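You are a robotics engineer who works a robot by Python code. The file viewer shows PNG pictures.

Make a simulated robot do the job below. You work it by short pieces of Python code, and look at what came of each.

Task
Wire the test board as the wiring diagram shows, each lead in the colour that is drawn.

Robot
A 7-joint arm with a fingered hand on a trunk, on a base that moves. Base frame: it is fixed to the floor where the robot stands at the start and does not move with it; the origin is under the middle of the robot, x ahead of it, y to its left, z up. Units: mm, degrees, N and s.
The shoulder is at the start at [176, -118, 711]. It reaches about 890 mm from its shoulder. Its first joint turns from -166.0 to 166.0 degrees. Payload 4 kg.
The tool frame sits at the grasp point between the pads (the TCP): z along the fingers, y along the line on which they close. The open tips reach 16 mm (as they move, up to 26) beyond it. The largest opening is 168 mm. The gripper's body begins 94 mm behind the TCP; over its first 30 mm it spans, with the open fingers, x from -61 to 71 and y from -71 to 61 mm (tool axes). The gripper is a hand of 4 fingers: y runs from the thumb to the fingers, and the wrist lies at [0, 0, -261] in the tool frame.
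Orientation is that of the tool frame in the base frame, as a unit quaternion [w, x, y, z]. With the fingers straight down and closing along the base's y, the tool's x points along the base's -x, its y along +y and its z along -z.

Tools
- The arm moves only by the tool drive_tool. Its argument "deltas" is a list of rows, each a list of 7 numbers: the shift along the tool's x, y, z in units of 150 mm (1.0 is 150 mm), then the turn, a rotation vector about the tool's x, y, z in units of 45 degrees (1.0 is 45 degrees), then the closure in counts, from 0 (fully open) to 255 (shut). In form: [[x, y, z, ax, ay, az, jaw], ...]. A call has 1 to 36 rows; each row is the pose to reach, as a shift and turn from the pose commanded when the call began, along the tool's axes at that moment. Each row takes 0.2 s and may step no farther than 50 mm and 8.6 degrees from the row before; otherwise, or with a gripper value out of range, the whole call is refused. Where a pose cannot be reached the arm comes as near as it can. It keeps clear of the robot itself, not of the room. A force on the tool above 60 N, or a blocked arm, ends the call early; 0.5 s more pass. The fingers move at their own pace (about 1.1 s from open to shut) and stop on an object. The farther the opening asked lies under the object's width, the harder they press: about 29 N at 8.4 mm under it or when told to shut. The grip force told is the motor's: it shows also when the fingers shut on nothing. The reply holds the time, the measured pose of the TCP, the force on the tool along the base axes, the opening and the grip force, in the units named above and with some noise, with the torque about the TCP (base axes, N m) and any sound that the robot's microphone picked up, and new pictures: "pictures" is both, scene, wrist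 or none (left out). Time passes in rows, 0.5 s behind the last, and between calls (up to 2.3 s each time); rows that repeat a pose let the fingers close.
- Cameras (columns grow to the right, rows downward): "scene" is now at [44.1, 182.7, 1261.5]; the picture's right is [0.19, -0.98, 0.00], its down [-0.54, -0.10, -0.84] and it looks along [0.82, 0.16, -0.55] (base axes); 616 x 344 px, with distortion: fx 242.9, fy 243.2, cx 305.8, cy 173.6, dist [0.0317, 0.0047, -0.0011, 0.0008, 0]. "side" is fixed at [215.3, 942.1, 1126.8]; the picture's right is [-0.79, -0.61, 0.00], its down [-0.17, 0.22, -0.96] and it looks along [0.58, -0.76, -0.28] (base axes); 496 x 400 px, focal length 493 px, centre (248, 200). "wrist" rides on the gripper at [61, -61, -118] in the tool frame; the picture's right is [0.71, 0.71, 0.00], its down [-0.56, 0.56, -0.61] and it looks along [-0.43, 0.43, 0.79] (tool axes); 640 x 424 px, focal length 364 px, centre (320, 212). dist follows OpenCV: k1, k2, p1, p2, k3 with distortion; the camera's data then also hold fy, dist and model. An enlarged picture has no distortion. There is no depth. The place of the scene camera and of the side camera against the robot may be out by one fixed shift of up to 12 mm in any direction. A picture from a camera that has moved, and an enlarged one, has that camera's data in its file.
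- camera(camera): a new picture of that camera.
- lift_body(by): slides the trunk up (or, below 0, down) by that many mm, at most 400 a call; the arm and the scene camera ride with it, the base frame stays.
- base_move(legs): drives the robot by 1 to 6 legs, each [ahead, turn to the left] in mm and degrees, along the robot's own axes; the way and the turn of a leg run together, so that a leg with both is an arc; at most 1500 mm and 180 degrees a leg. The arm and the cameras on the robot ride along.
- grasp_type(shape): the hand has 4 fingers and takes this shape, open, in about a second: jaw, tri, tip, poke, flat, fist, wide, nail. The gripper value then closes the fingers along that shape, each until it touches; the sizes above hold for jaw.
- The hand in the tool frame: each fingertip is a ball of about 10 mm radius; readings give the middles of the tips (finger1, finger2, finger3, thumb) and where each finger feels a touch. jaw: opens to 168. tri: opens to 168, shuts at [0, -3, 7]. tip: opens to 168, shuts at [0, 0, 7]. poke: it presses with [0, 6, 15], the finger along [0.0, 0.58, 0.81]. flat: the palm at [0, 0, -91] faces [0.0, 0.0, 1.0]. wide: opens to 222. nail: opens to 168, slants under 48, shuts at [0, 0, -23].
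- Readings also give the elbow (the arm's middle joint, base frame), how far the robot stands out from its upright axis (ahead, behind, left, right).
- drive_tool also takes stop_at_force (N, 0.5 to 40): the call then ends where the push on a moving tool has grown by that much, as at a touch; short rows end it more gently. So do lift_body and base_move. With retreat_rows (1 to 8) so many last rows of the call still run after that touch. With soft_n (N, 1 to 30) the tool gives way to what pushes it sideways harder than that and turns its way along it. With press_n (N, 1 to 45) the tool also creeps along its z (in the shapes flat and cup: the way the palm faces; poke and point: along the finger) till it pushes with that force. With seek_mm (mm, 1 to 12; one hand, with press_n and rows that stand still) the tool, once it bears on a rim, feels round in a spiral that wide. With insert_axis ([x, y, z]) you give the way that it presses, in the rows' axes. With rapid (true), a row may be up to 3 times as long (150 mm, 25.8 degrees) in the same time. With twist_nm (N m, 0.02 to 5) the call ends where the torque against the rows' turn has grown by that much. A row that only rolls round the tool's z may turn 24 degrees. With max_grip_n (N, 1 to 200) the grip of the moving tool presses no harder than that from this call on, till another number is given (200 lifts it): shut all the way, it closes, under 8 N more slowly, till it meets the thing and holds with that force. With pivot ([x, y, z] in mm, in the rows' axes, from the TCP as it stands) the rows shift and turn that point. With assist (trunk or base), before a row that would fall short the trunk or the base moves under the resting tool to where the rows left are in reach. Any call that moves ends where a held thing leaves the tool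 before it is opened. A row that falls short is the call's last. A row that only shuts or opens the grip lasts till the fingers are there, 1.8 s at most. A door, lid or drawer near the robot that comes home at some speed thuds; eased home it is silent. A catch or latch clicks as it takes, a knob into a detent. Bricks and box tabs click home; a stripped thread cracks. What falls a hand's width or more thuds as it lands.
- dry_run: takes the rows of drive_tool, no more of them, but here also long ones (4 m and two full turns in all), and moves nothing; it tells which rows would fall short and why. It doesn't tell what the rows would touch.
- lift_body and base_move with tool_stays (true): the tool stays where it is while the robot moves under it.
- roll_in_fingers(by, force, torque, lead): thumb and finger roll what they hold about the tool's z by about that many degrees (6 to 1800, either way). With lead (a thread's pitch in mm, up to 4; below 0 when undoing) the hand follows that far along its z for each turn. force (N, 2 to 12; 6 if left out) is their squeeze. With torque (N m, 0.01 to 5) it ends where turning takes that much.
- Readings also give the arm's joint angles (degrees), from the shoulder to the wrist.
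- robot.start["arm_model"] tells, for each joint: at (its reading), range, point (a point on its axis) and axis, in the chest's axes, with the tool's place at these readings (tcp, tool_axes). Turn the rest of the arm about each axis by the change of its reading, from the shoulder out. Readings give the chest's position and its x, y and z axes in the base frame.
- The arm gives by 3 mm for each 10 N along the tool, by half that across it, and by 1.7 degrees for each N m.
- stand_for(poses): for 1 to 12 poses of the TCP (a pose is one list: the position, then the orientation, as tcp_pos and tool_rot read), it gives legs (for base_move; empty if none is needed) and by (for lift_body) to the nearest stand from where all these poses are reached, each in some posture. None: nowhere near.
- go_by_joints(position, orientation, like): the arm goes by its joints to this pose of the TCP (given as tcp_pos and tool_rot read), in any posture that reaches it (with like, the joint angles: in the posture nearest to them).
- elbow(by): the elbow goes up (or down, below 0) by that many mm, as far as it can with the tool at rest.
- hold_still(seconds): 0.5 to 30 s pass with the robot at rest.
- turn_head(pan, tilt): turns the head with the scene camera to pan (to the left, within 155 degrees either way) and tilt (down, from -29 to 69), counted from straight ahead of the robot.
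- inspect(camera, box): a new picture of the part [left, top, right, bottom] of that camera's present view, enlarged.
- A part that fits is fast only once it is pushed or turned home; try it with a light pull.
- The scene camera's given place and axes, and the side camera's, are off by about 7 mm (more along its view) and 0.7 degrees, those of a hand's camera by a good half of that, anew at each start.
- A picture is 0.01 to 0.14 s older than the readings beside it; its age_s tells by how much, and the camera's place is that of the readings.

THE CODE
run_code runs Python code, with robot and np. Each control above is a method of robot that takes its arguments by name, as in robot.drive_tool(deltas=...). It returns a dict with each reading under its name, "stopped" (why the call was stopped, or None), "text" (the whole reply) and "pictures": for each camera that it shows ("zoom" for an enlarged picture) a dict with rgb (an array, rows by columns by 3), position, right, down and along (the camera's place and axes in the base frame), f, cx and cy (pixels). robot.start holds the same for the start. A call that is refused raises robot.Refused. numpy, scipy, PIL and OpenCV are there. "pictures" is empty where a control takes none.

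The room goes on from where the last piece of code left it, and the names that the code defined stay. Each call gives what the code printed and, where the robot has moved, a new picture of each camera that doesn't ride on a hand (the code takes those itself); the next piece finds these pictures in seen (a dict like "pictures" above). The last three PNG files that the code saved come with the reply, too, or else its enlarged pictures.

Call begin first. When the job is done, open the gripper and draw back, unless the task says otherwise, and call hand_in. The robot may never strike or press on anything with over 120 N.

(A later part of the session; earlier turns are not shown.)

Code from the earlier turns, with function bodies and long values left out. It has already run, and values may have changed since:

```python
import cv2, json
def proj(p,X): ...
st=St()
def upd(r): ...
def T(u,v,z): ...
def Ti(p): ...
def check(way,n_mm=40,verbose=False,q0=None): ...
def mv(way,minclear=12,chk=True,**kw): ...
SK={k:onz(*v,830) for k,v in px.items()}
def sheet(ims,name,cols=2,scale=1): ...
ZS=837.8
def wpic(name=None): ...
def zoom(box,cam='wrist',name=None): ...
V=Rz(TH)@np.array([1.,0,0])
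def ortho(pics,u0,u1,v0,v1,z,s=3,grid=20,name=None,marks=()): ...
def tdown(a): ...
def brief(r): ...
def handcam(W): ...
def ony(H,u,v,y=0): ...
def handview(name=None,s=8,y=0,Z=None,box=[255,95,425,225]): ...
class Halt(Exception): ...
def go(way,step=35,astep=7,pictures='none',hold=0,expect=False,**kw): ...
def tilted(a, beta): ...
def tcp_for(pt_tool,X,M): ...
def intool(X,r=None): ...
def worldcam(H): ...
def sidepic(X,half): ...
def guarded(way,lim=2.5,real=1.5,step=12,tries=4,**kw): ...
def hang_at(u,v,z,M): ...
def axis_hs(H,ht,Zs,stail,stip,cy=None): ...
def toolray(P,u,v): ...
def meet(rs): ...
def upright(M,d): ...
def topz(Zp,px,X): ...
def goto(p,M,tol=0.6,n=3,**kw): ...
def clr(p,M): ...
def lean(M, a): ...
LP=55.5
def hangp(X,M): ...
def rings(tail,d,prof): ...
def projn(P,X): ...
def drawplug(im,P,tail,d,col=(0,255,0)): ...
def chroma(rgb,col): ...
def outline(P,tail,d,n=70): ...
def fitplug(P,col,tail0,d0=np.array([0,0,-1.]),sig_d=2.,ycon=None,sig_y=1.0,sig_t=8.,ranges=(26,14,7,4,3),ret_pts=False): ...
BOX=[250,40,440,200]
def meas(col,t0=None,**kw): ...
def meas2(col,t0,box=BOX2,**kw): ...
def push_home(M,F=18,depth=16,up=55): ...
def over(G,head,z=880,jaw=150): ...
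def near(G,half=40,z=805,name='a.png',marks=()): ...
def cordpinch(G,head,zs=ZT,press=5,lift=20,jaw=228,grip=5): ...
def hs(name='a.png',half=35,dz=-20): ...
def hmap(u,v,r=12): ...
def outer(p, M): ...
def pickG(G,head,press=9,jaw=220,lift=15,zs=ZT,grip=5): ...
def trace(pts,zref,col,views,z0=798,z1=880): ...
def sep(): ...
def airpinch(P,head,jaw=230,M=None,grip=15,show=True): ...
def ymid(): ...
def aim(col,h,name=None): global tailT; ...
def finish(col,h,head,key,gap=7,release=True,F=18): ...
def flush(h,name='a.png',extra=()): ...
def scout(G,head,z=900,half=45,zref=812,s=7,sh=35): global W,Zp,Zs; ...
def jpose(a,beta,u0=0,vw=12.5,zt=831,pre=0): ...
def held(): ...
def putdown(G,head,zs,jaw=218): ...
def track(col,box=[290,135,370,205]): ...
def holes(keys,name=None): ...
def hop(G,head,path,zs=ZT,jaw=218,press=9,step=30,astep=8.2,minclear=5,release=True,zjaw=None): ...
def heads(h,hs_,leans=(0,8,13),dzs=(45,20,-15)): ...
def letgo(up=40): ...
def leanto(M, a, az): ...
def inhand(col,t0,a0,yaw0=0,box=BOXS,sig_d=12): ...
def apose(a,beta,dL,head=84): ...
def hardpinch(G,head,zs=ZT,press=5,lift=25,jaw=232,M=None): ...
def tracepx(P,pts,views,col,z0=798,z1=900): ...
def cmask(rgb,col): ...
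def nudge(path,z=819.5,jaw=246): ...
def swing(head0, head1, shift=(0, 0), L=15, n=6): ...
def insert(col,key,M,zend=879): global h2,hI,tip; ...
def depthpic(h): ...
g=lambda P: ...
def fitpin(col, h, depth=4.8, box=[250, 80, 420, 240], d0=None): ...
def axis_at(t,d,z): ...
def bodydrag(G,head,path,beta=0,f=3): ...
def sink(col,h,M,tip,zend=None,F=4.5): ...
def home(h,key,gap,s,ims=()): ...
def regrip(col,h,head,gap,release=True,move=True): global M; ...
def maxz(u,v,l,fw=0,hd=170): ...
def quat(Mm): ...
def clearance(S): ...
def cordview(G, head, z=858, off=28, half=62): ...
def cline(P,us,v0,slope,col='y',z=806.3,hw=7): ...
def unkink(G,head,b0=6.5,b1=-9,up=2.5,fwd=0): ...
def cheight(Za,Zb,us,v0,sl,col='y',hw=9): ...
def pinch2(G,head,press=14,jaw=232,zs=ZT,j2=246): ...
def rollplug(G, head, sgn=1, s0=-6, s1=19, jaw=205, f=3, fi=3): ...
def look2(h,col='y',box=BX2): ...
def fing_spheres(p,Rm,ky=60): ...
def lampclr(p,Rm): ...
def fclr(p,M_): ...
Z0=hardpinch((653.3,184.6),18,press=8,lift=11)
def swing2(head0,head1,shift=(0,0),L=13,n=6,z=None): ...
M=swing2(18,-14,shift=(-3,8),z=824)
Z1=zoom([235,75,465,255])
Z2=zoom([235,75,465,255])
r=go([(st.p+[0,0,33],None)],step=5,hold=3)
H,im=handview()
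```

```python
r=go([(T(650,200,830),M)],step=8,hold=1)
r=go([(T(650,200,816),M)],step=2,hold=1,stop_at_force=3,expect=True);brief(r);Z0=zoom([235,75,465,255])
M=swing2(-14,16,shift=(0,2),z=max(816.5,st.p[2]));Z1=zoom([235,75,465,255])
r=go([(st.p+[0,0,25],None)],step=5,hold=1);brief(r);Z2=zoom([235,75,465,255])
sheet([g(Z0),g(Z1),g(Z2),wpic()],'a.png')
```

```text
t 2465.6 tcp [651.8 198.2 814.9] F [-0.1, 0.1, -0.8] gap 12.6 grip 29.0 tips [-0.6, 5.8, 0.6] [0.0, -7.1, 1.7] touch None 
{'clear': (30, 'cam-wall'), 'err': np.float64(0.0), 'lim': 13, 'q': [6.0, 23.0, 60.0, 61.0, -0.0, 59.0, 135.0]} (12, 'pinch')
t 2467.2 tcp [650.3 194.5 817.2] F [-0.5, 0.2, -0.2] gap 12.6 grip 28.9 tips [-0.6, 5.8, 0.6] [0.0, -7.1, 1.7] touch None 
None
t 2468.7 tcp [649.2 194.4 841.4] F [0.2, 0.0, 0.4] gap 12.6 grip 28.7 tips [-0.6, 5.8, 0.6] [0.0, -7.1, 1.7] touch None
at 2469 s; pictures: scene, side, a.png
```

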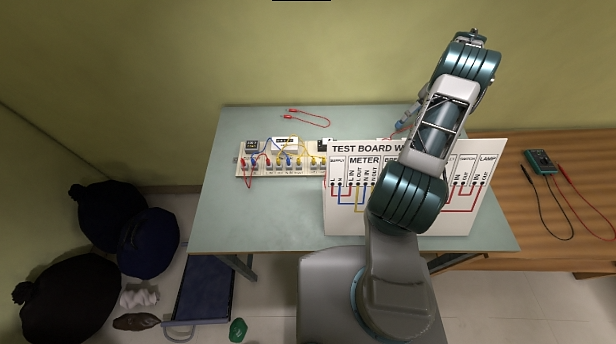

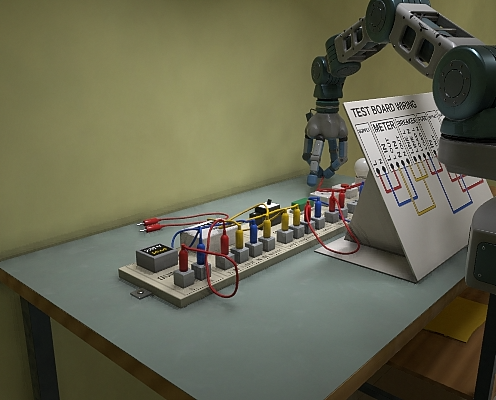

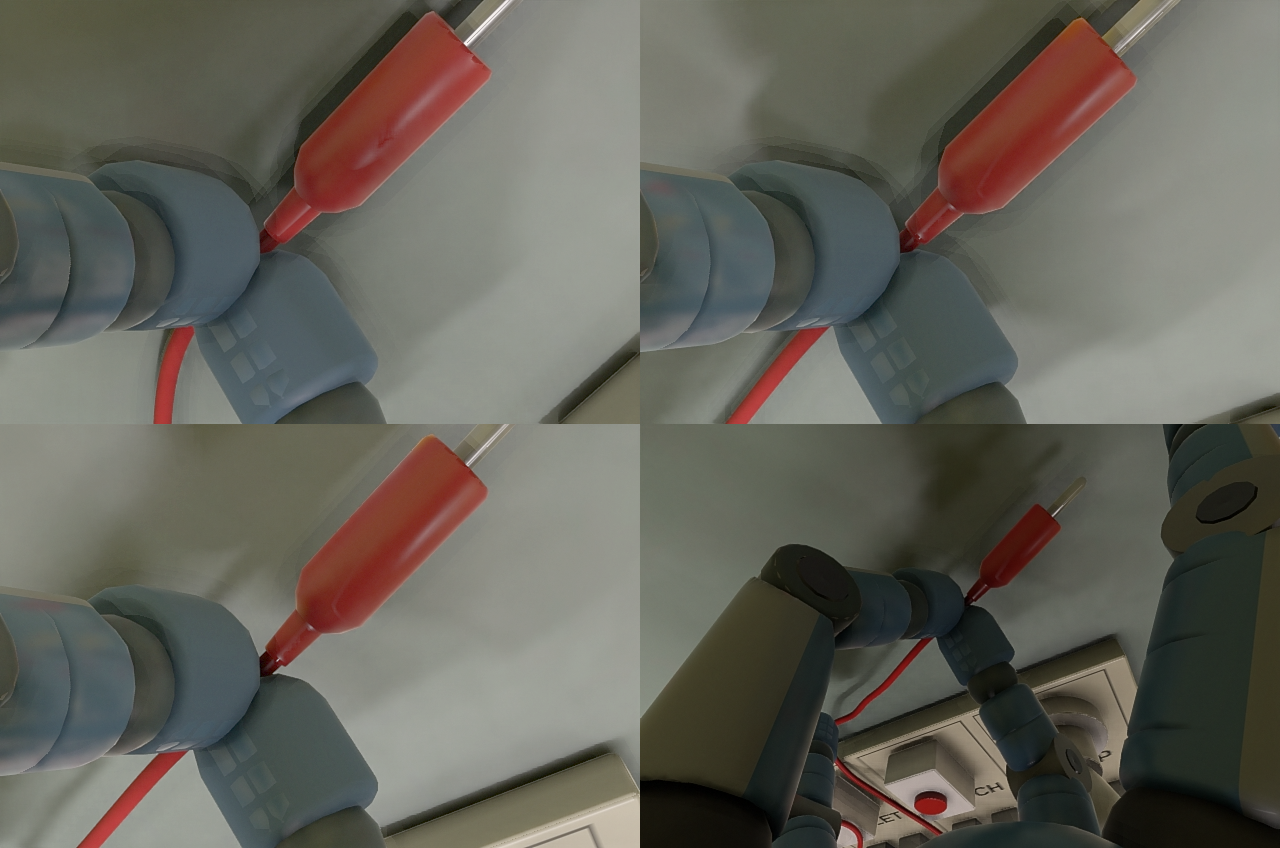

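```python
M=tilted(16,4.5)
r=go([(T(649,188,828),M)],step=6,astep=3,hold=1);brief(r)
r=go([(T(649,188,811),M)],step=1.5,hold=1,stop_at_force=11,expect=True);brief(r);print(r['stopped'],r['fingertips'])
r=upd(robot.hold_still(seconds=0.6));brief(r)
sheet([g(zoom([235,75,465,255])),wpic()],'a.png')
```

```text
t 2470.3 tcp [649.5 187.6 828.1] F [0.9, -0.9, 0.1] gap 12.6 grip 29.3 tips [-0.6, 5.8, 0.6] [0.0, -7.1, 1.7] touch None 
t 2473.5 tcp [649.  190.6 816.3] F [0.3, 1.4, 3.5] gap 12.6 grip 29.2 tips [-0.6, 5.8, 0.6] [0.0, -7.1, 1.7] touch [[99.7, -0.5, 11.9], None, None, None] 
stopped in row 13: the force on the tool changed by as much as was asked; the commanded pose now lies on the row's line, as far along as the tool got [[97.5, 0.1, 5.5], [-0.6, 5.8, 0.6], [-98.5, 0.7, 5.6], [0.0, -7.1, 1.7]]
t 2474.2 tcp [649.1 190.5 816.4] F [-0.49, 0.98, 3.19] gap 12.6 grip 28.7 tips [-0.6, 5.8, 0.6] [0.0, -7.1, 1.7] touch [[98.9, -0.5, 11.6], None, None, None]
at 2474 s; pictures: scene, side, a.png
```

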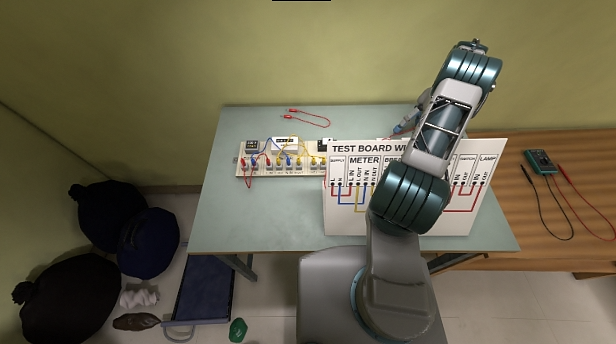

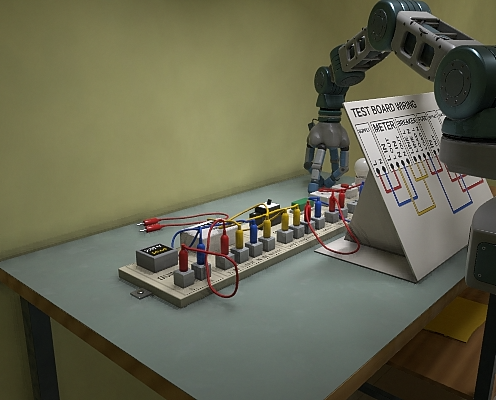

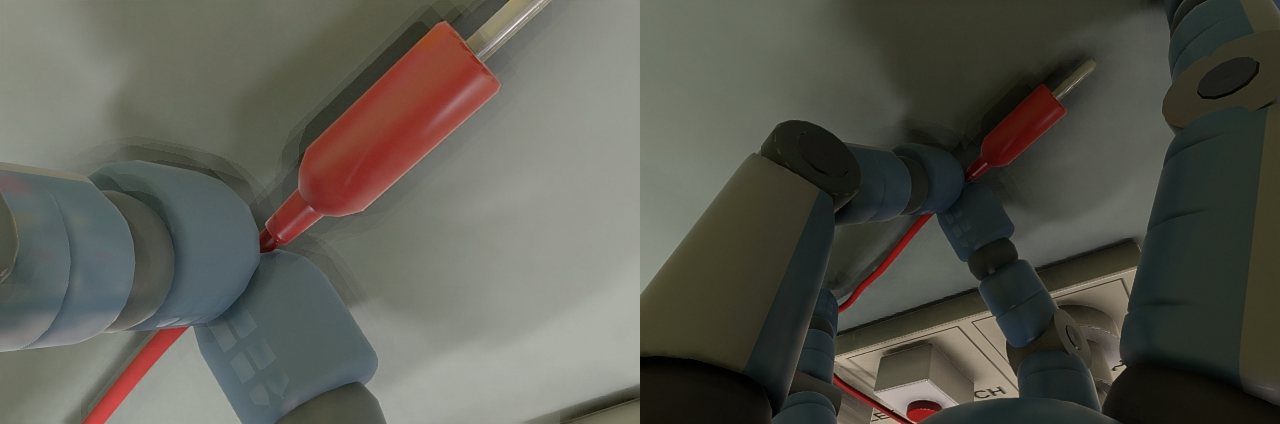

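```python
z=st.p[2]+0.3;way=[(T(647-3*s,190+18*s,z),tilted(16+14*s,4.3)) for s in np.linspace(0,1,7)[1:]];print(check(way))
r=go(way,step=5,astep=4,hold=1,stop_at_force=8,expect=True);brief(r);print(r['stopped']);Z1=zoom([235,75,465,255])
r=go([(st.p+[0,0,25],None)],step=5,hold=1);brief(r);Z2=zoom([235,75,465,255])
sheet([g(Z1),g(Z2),wpic()],'a.png')
```

```text
{'clear': (1, 'cam-wall'), 'err': np.float64(0.0), 'lim': 35, 'q': [12.0, 16.0, 67.0, 48.0, -6.0, 68.0, 128.0]}
t 2476.0 tcp [646.1 207.1 818.2] F [-2.1, 0.1, 4.2] gap 12.6 grip 28.7 tips [-0.6, 5.8, 0.6] [0.0, -7.1, 1.7] touch [[100.4, 0.1, 10.5], None, None, None] 
None
t 2477.4 tcp [645.7 206.4 841.6] F [0.5, 0.8, -0.5] gap 12.6 grip 29.5 tips [-0.6, 5.8, 0.6] [0.0, -7.1, 1.7] touch None
at 2478 s; pictures: scene, side, a.png
```

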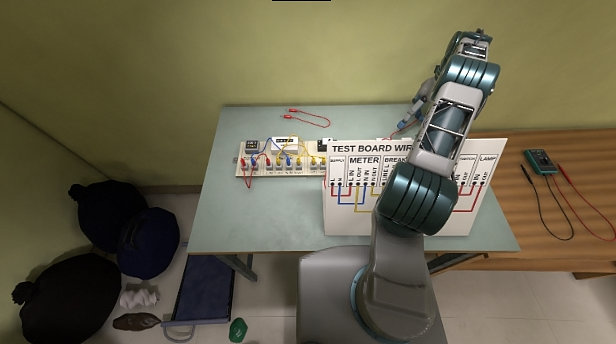

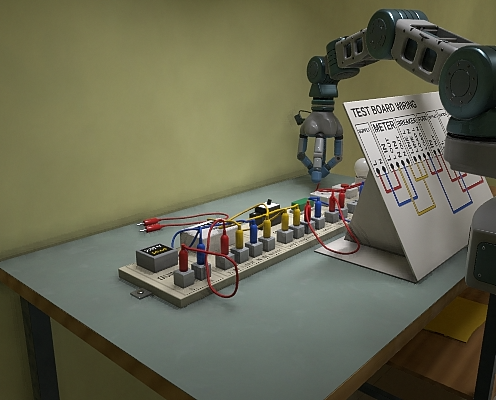

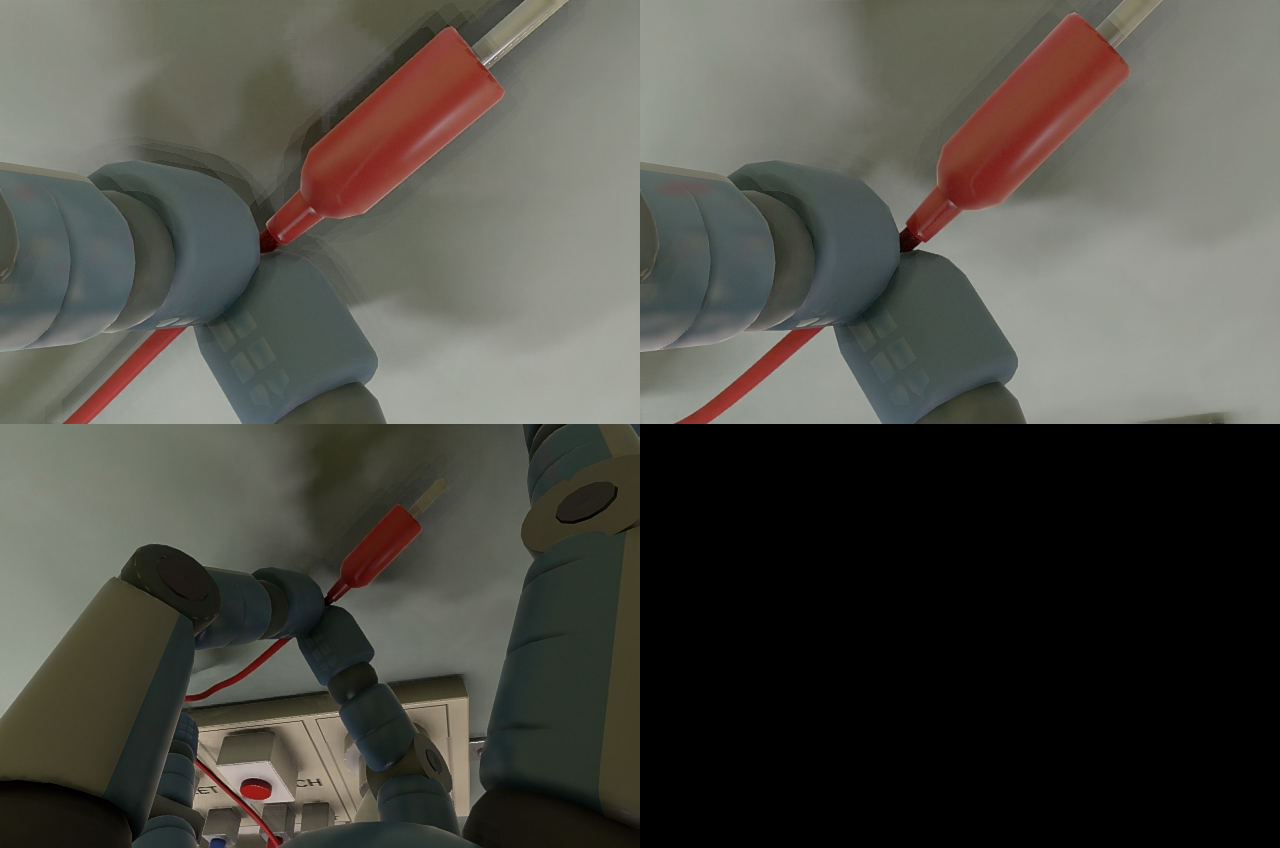

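```python
M=tdown(8)
r=go([(T(642,185,860),tdown(20))],step=8,astep=4)
way=[(T(630,170,895),M),(T(607,120,895),M),(T(607,116,878),M)]
print(check(way),[lampclr(T(607+0.1*(116-v),v,878),M) for v in (116,105,95,85,78)])
r=mv(way,step=10,hold=2);brief(r)
W=wpic();s_=g(W).copy()
for a in np.linspace(0,360,25):
    n=(T(662,85,871)-W['position']);D=np.linalg.norm(n);n/=D;e1=np.cross(n,[0,0,1.]);e1/=np.linalg.norm(e1);e2=np.cross(n,e1)
    c=proj(W,T(662,85,871)+24.5*(np.cos(np.radians(a))*e1+np.sin(np.radians(a))*e2));cv2.circle(s_,(int(c[0]),int(c[1])),1,(0,255,0),-1)
sheet([s_,sidepic(T(630,110,875),45)],'a.png')
```

```text
{'clear': (46, 'cam-wall'), 'err': np.float64(0.0), 'lim': 30, 'q': [-3.0, 35.0, 37.0, 91.0, -0.0, 52.0, 140.0]} [(14, 'pinchlow'), (13, 'pinchlow'), (13, 'outersq'), (10, 'outersq'), (9, 'outersq')]
t 2482.7 tcp [606.9 115.6 878.4] F [0.2, -0.28, -0.46] gap 12.6 grip 29.4 tips [-0.6, 5.8, 0.6] [0.0, -7.1, 1.7] touch None
at 2483 s; pictures: scene, side, a.png
```

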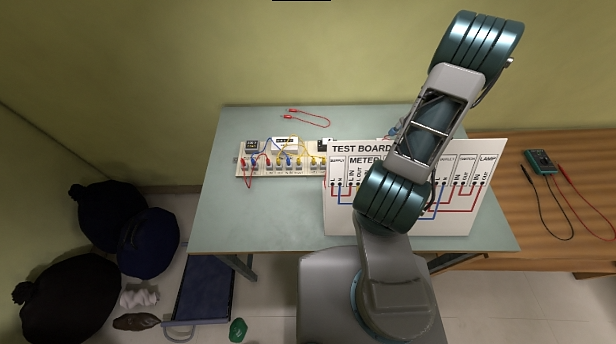

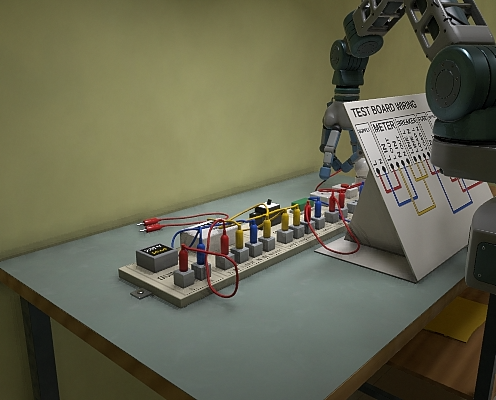

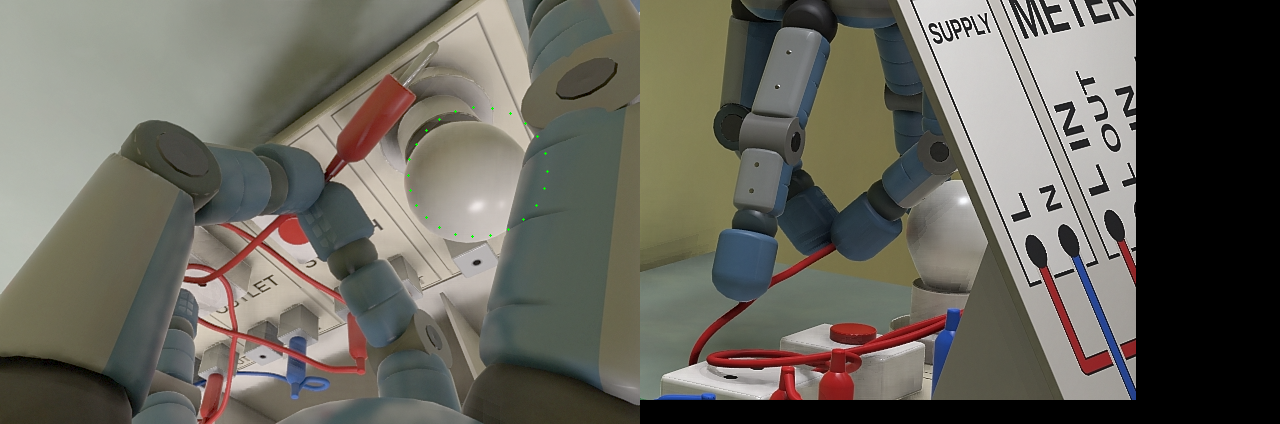

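```python
ims=[]
for v in (100,90,80):
    r=go([(T(607.5+0.05*(116-v),v,877),M)],step=2.5,hold=1,stop_at_force=2.2,expect=True);brief(r);print(r['stopped']);ims.append(g(zoom([235,25,535,255])))
    if r['stopped']: break
sheet(ims+[wpic()],'a.png')
```

```text
t 2484.5 tcp [609.7  99.9 876.6] F [0.1, 0.1, 0.3] gap 12.6 grip 29.1 tips [-0.6, 5.8, 0.6] [0.0, -7.1, 1.7] touch None 
None
t 2485.8 tcp [606.7  88.9 877.5] F [0.4, 0.2, -0.5] gap 12.6 grip 29.0 tips [-0.6, 5.8, 0.6] [0.0, -7.1, 1.7] touch None 
None
t 2487.0 tcp [610.3  79.8 876.6] F [0.4, -0.1, 0.2] gap 12.6 grip 29.5 tips [-0.6, 5.8, 0.6] [0.0, -7.1, 1.7] touch None 
None
at 2487 s; pictures: scene, side, a.png
```

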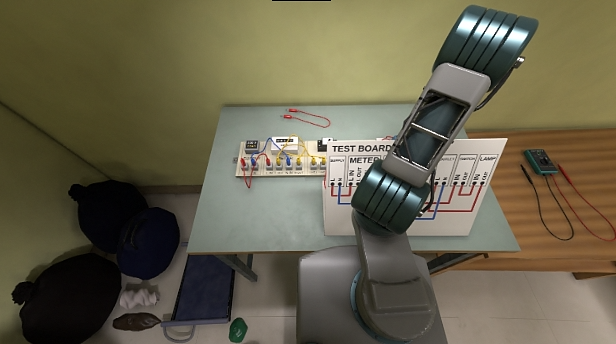

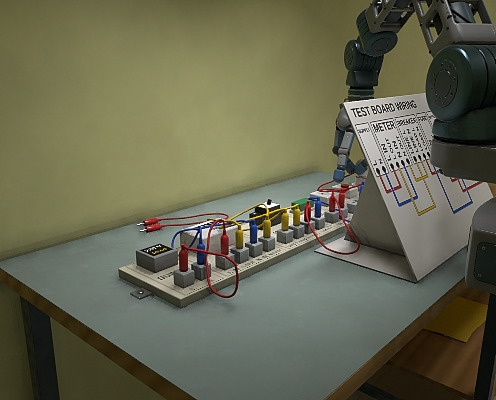

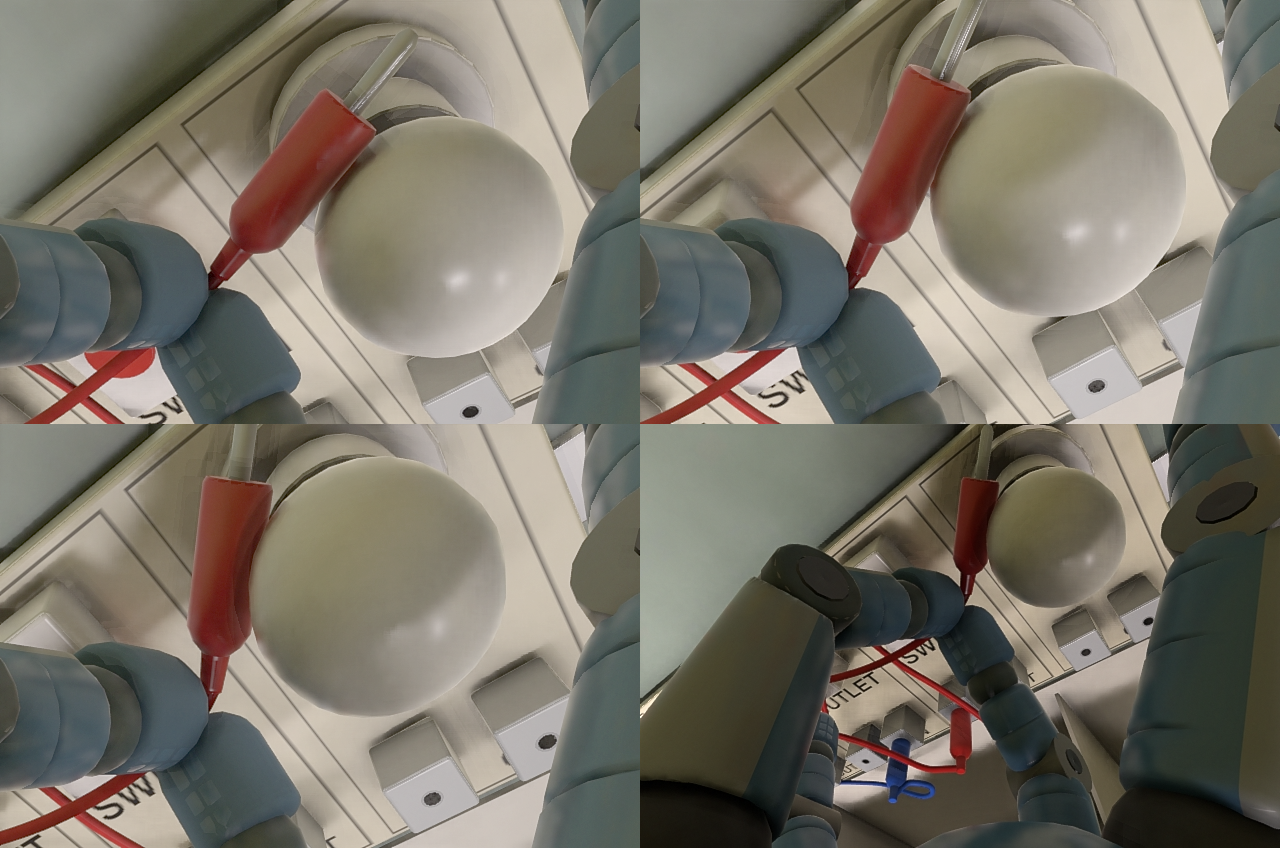

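```python
ims=[]
for p in ((610,78,887),(610,78,897),(598,80,903)):
    r=go([(T(*p),M)],step=2.5,hold=2,stop_at_force=2.2,expect=True);brief(r);print(r['stopped']);ims.append(g(zoom([235,25,535,255])))
    if r['stopped']: break
sheet(ims+[wpic()],'a.png')
```

```text
t 2488.9 tcp [609.9  79.4 885.6] F [0.18, -0.01, -0.31] gap 12.6 grip 28.9 tips [-0.6, 5.8, 0.6] [0.0, -7.1, 1.7] touch None 
None
t 2490.5 tcp [611.2  78.1 898.6] F [0.21, 0.2, -0.33] gap 12.2 grip 29.0 tips [-0.6, 5.8, 0.6] [0.0, -7.1, 1.7] touch None 
None
t 2492.3 tcp [598.9  79.4 903.2] F [-0.31, 0.0, -0.42] gap 12.2 grip 29.0 tips [-0.6, 5.8, 0.6] [0.0, -7.1, 1.7] touch None 
None
at 2492 s; pictures: scene, side, a.png
```

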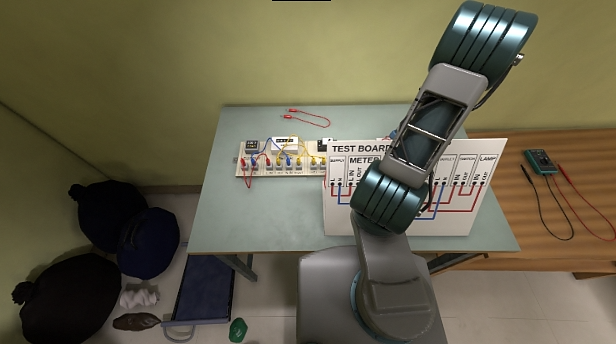

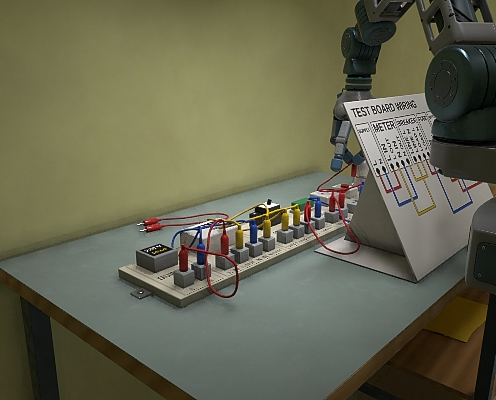

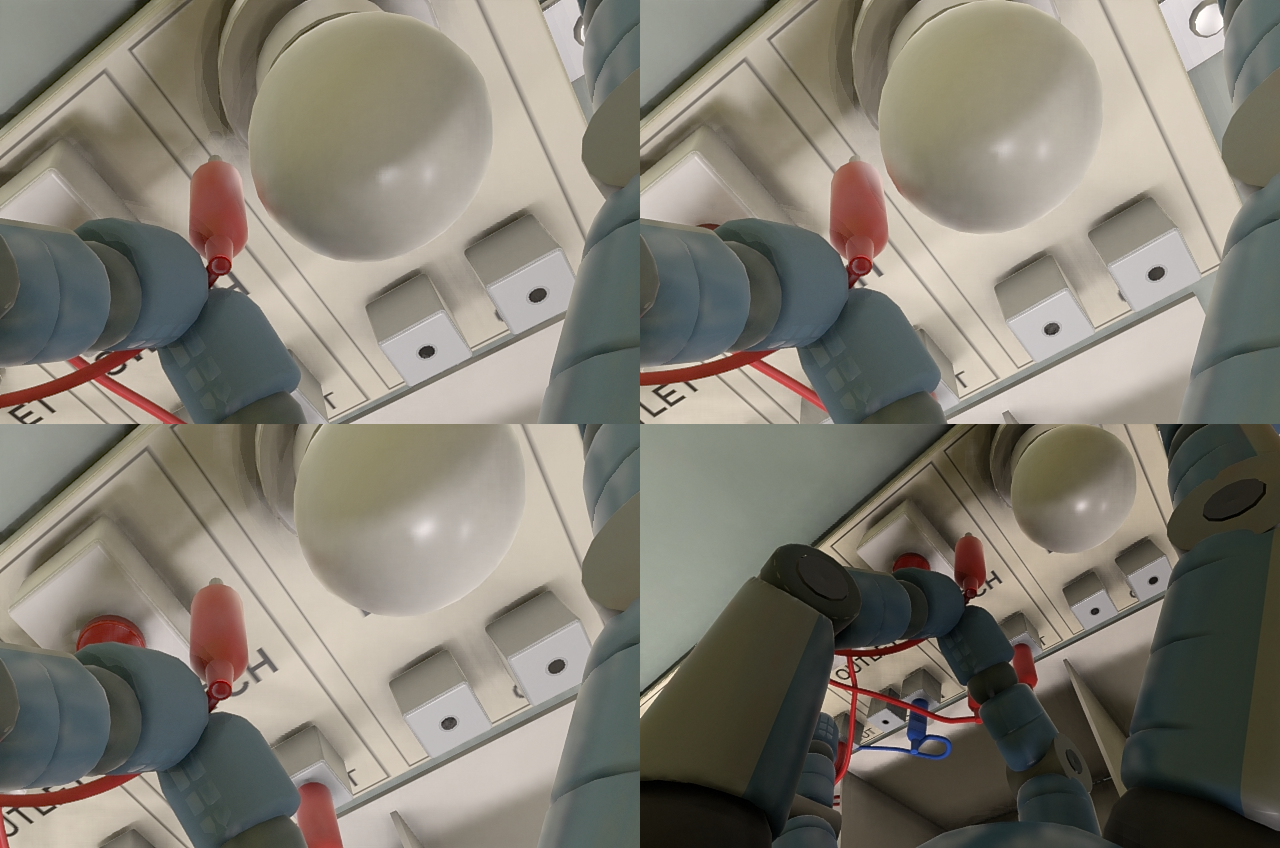

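```python
H,im=handview();tailT=ony(H,293,247,ymid()+0.3);print(tailT)
M=lean(tdown(33),7);h=SK['LI']
way=[(T(600,75,960),tdown(12)),(T(622,25,965),M),(hangp(h+[0,0,55],M),M),(hangp(h+[0,0,18],M),M)]
print(check(way),[lampclr(*w) for w in way])
r=mv(way,step=10,astep=4,hold=4);brief(r)
tip,h2,o=aim('r',h);sheet([im,o,wpic()],'a.png')
```

```text
[11.3 -0.4  8.9]
{'clear': (19, 'pinch-card'), 'err': np.float64(0.0), 'lim': 37, 'q': [2.0, 37.0, 20.0, 109.0, 8.0, 56.0, 101.0]} [(54, 'outersq'), (56, 'outersq'), (64, 'outersq'), (40, 'outersq')]
t 2497.2 tcp [632.   -6.3 920.9] F [0.19, -0.06, -0.22] gap 12.2 grip 29.1 tips [-0.6, 5.8, 0.6] [0.0, -7.1, 1.7] touch None 
tail [11.7 -0.6  7.5] dir [0.006, 0.021] tip [641.8   0.6 857.2] 65 0.04 hole [640.9   0.5 837.8]
at 2497 s; pictures: scene, side, a.png
```

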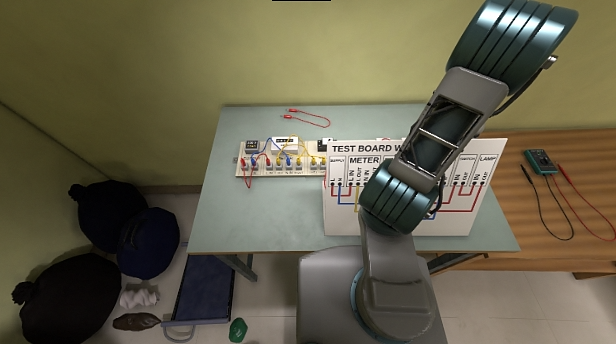

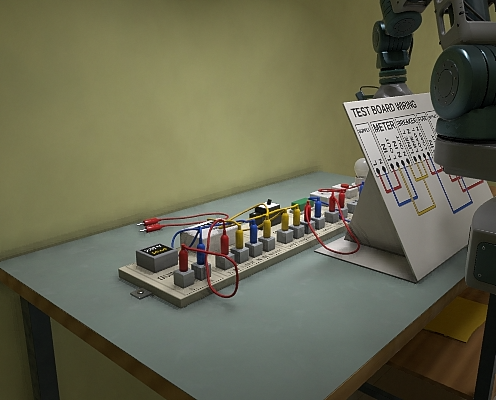

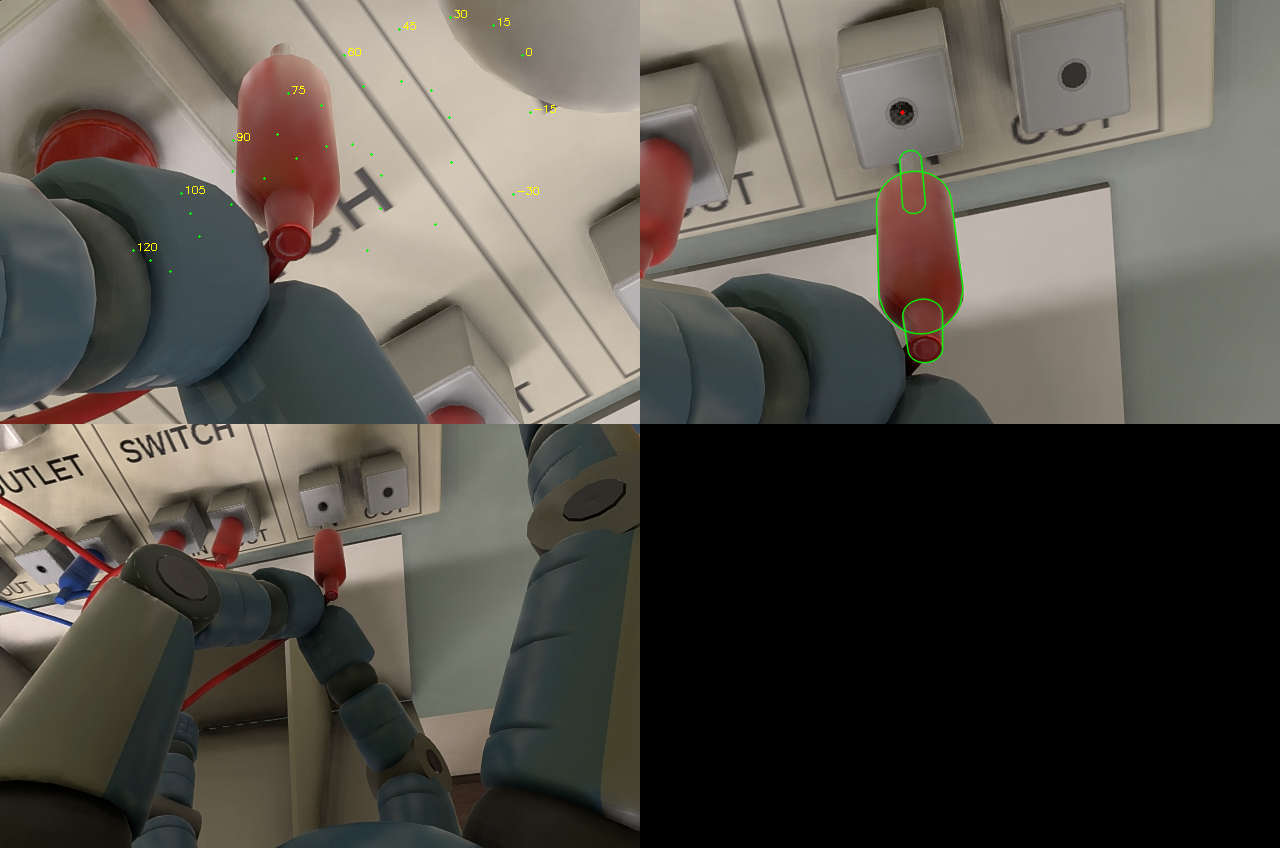

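```python
goto(st.p+(h2+[0,0,5]-tip),M,step=4);upd(robot.hold_still(seconds=0.8))
Z=zoom([285,70,365,150]);Hw=worldcam(handcam(Z));t,d,inf=fitplug(Hw,'r',st.p+st.R@tailT,ycon=ymid()+0.3,sig_y=1.5);print(intool(t),Ti(t+d*LP),inf['n'],inf['med'])
sheet([drawplug(g(Z),Hw,t,d),Z],'a.png')
```

```text
[11.7 -0.7 -0.7] [642.7   7.3 852.6] 60 0.15
at 2501 s; pictures: scene, side, a.png
```

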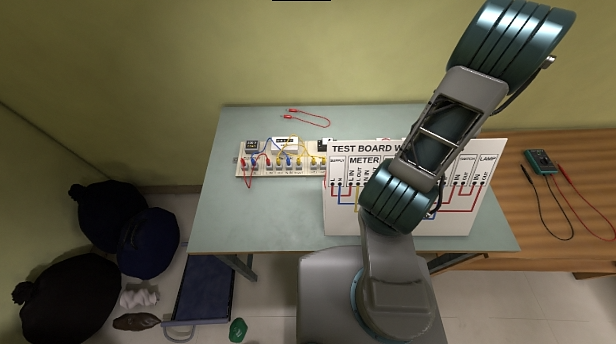

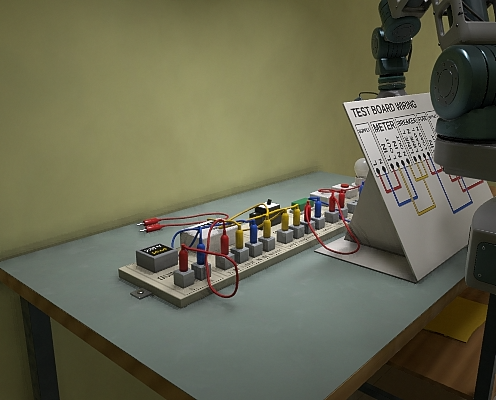

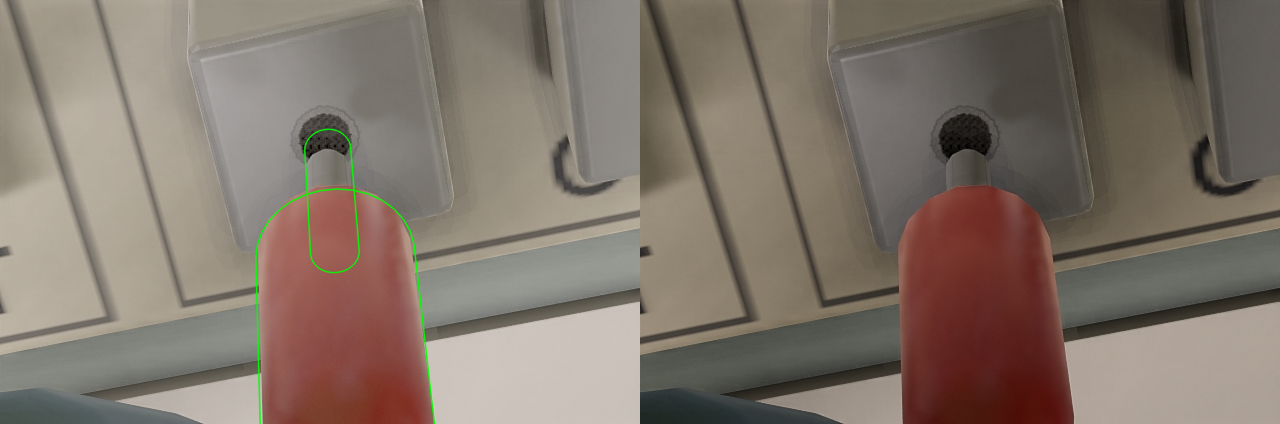

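```python
hI=h2;pc=st.p.copy();print(Ti(pc))
r=go([(pc-[0,0,10],M)],step=1.0,hold=1,stop_at_force=2.5,expect=True);brief(r);print(r['stopped'])
sheet([g(zoom([285,70,365,150])),g(zoom(BOX))],'a.png')
```

```text
[632.2  -5.3 908. ]
t 2503.7 tcp [631.9  -5.7 897.3] F [-0.6, -0.2, -1.2] gap 12.2 grip 28.6 tips [-0.6, 5.8, 0.6] [0.0, -7.1, 1.7] touch None 
None
at 2504 s; pictures: scene, side, a.png
```

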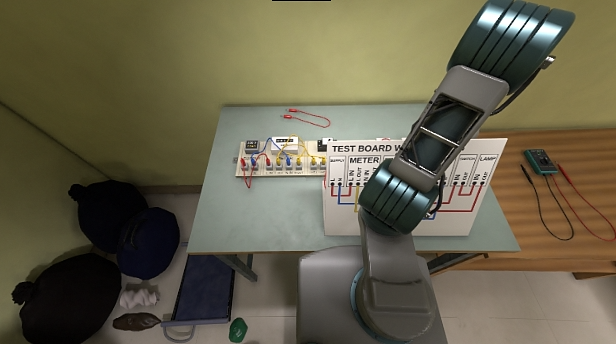

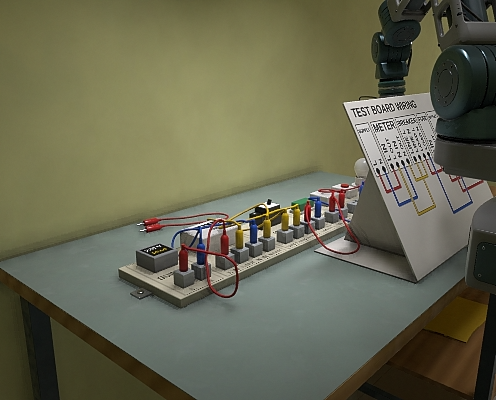

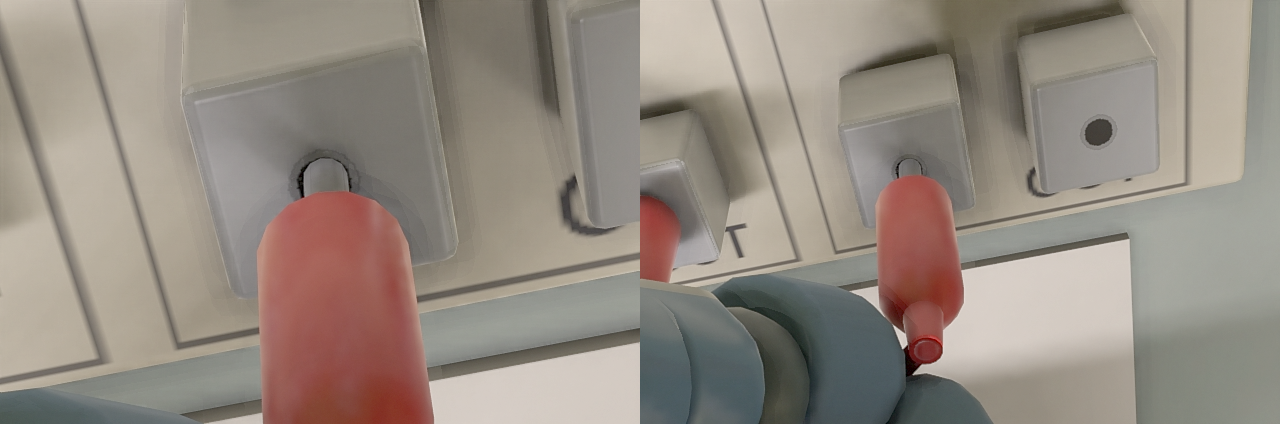

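```python
try: r=go([(pc-[0,0,25],M)],step=1.0,hold=2,stop_at_force=4.5,expect=True);brief(r);print(r['stopped'])
except Halt as ex: print('HALT',ex)
Z=zoom(BOX);H=handcam(Z);Hw=worldcam(H)
t,d,inf=fitplug(Hw,'r',st.p+st.R@(tailT-[0,0,3]),ycon=ymid()+0.3,sig_y=1.5);print(intool(t),Ti(t+d*LP),inf['n'],inf['med'])
sheet([drawplug(g(Z),Hw,t,d),g(zoom([285,70,365,150]))],'a.png')
```

```text
t 2507.6 tcp [631.8  -5.8 883.1] F [0.04, 0.06, 0.68] gap 0.0 grip 11.4 tips [-0.3, 8.0, 7.3] [0.2, -8.3, 7.9] touch None 
None
[13.  1. -5.] [641.1  -0.9 831.9] 62 0.11
at 2508 s; pictures: scene, side, a.png
```

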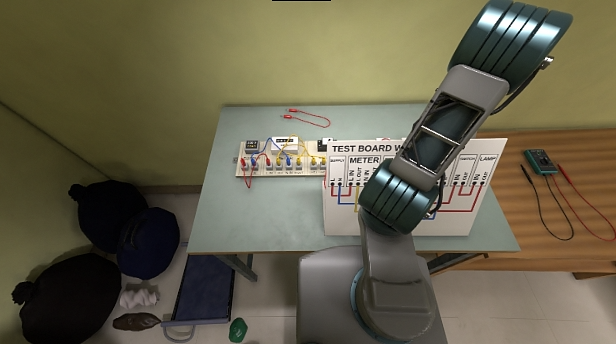

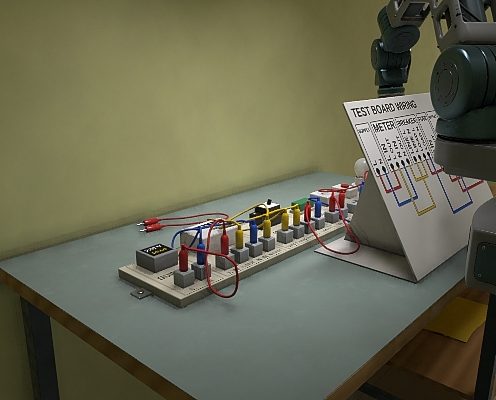

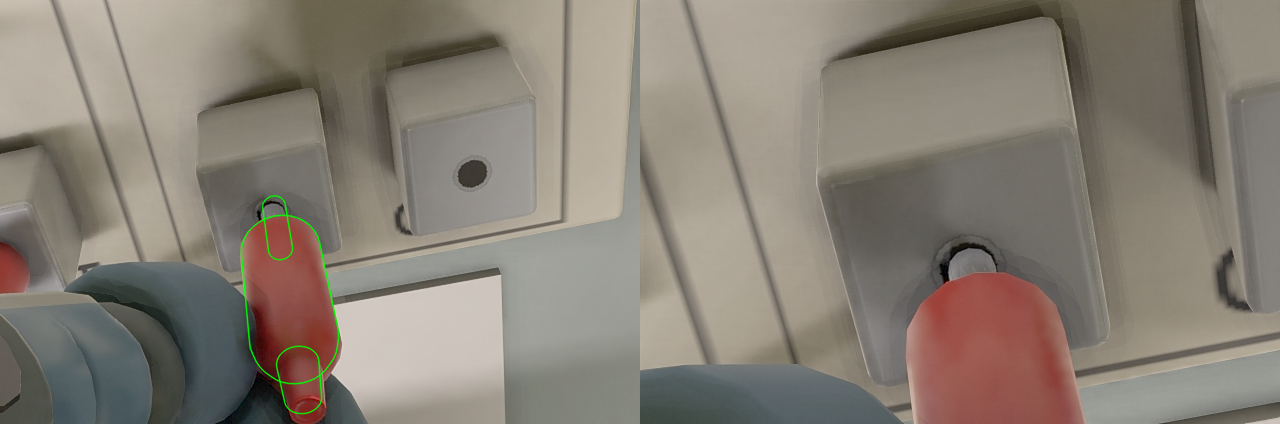

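```python
hI=T(641.3,0.2,ZS)
ims,s=regrip('r',hI,33,10)
sheet(ims+[wpic()],'a.png')
```

```text
outer [[64, 55, 46], [61, 52, 43]]
tail [642.9   0.  887.4] lean [1.9 0.2] at block [641.2  -0.1 837.8] 65 0.07
  err [1.  0.4]
tail [644.   -1.1 887.2] lean [ 3.  -0.8] at block [641.4  -0.4 837.8] 66 0.13
  err [-0.6  0.7]
t 2513.2 tcp [642.9   0.6 872.3] F [-0.02, 0.13, -0.02] gap 8.7 grip 4.7 tips [0.2, 14.6, 6.4] [1.0, -11.9, 7.3] touch [None, [1.2, 7.7, 6.1], None, [-0.5, -5.0, 7.4]] 
contact [0.2 1.2 6.3] tips [0.6 1.3 6.8] rel [-0.4 -0.1 -0.5] grip 4.3 F [0.49, 0.29, -0.38]
at 2514 s; pictures: scene, side, a.png
```

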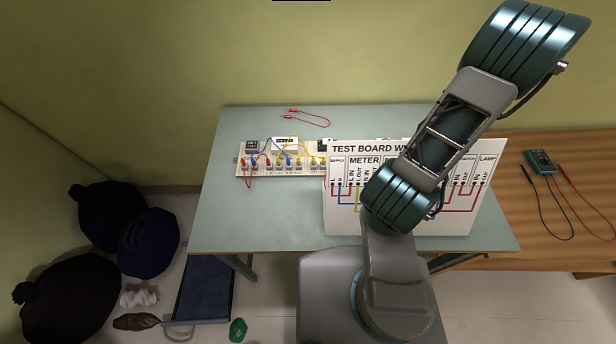

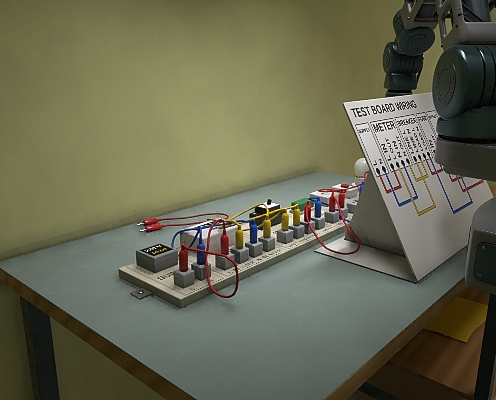

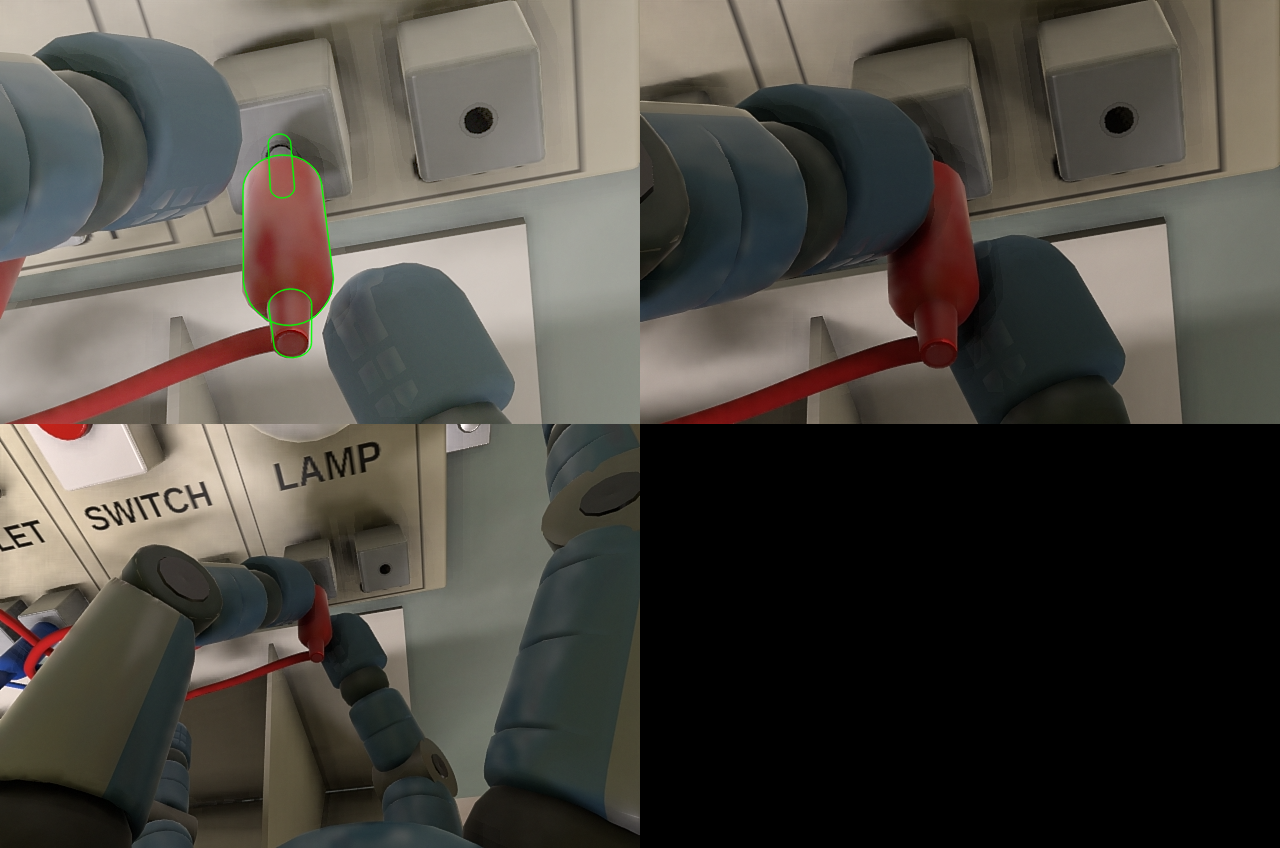

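```python
home(hI,'LI',10,s,ims[:0])
way=[(T(635,50,965),tdown(33)),(T(560,110,1000),tdown(40),130)];print(check(way));mv(way,hold=2,minclear=8)
W=wpic();ortho([W],400,720,-70,150,850,s=3.5,grid=20,name='b.png')
```

```text
offset [-2.4  0.5  0. ]
contact [-0.4  1.2  6.2] tips [0.3 1.  5.6] rel [-0.8  0.2  0.7] grip 25.5 F [-0.53, -1.35, 0.02]
t 2522.6 tcp [639.5   2.6 858.4] F [-0.4, -0.6, 5.0] gap 9.6 grip 25.9 tips [0.0, 13.2, 5.9] [0.7, -11.2, 5.3] touch [None, [1.1, 6.3, 5.6], None, [-1.1, -5.1, 6.2]] 
went 13.7 stopped
clearance now (19, 'palm-card')
{'clear': (42, 'pinch-card'), 'err': np.float64(0.0), 'lim': 40, 'q': [-3.0, 30.0, 20.0, 91.0, 0.0, 69.0, 113.0]}
at 2528 s; pictures: scene, side, a.png, b.png
```

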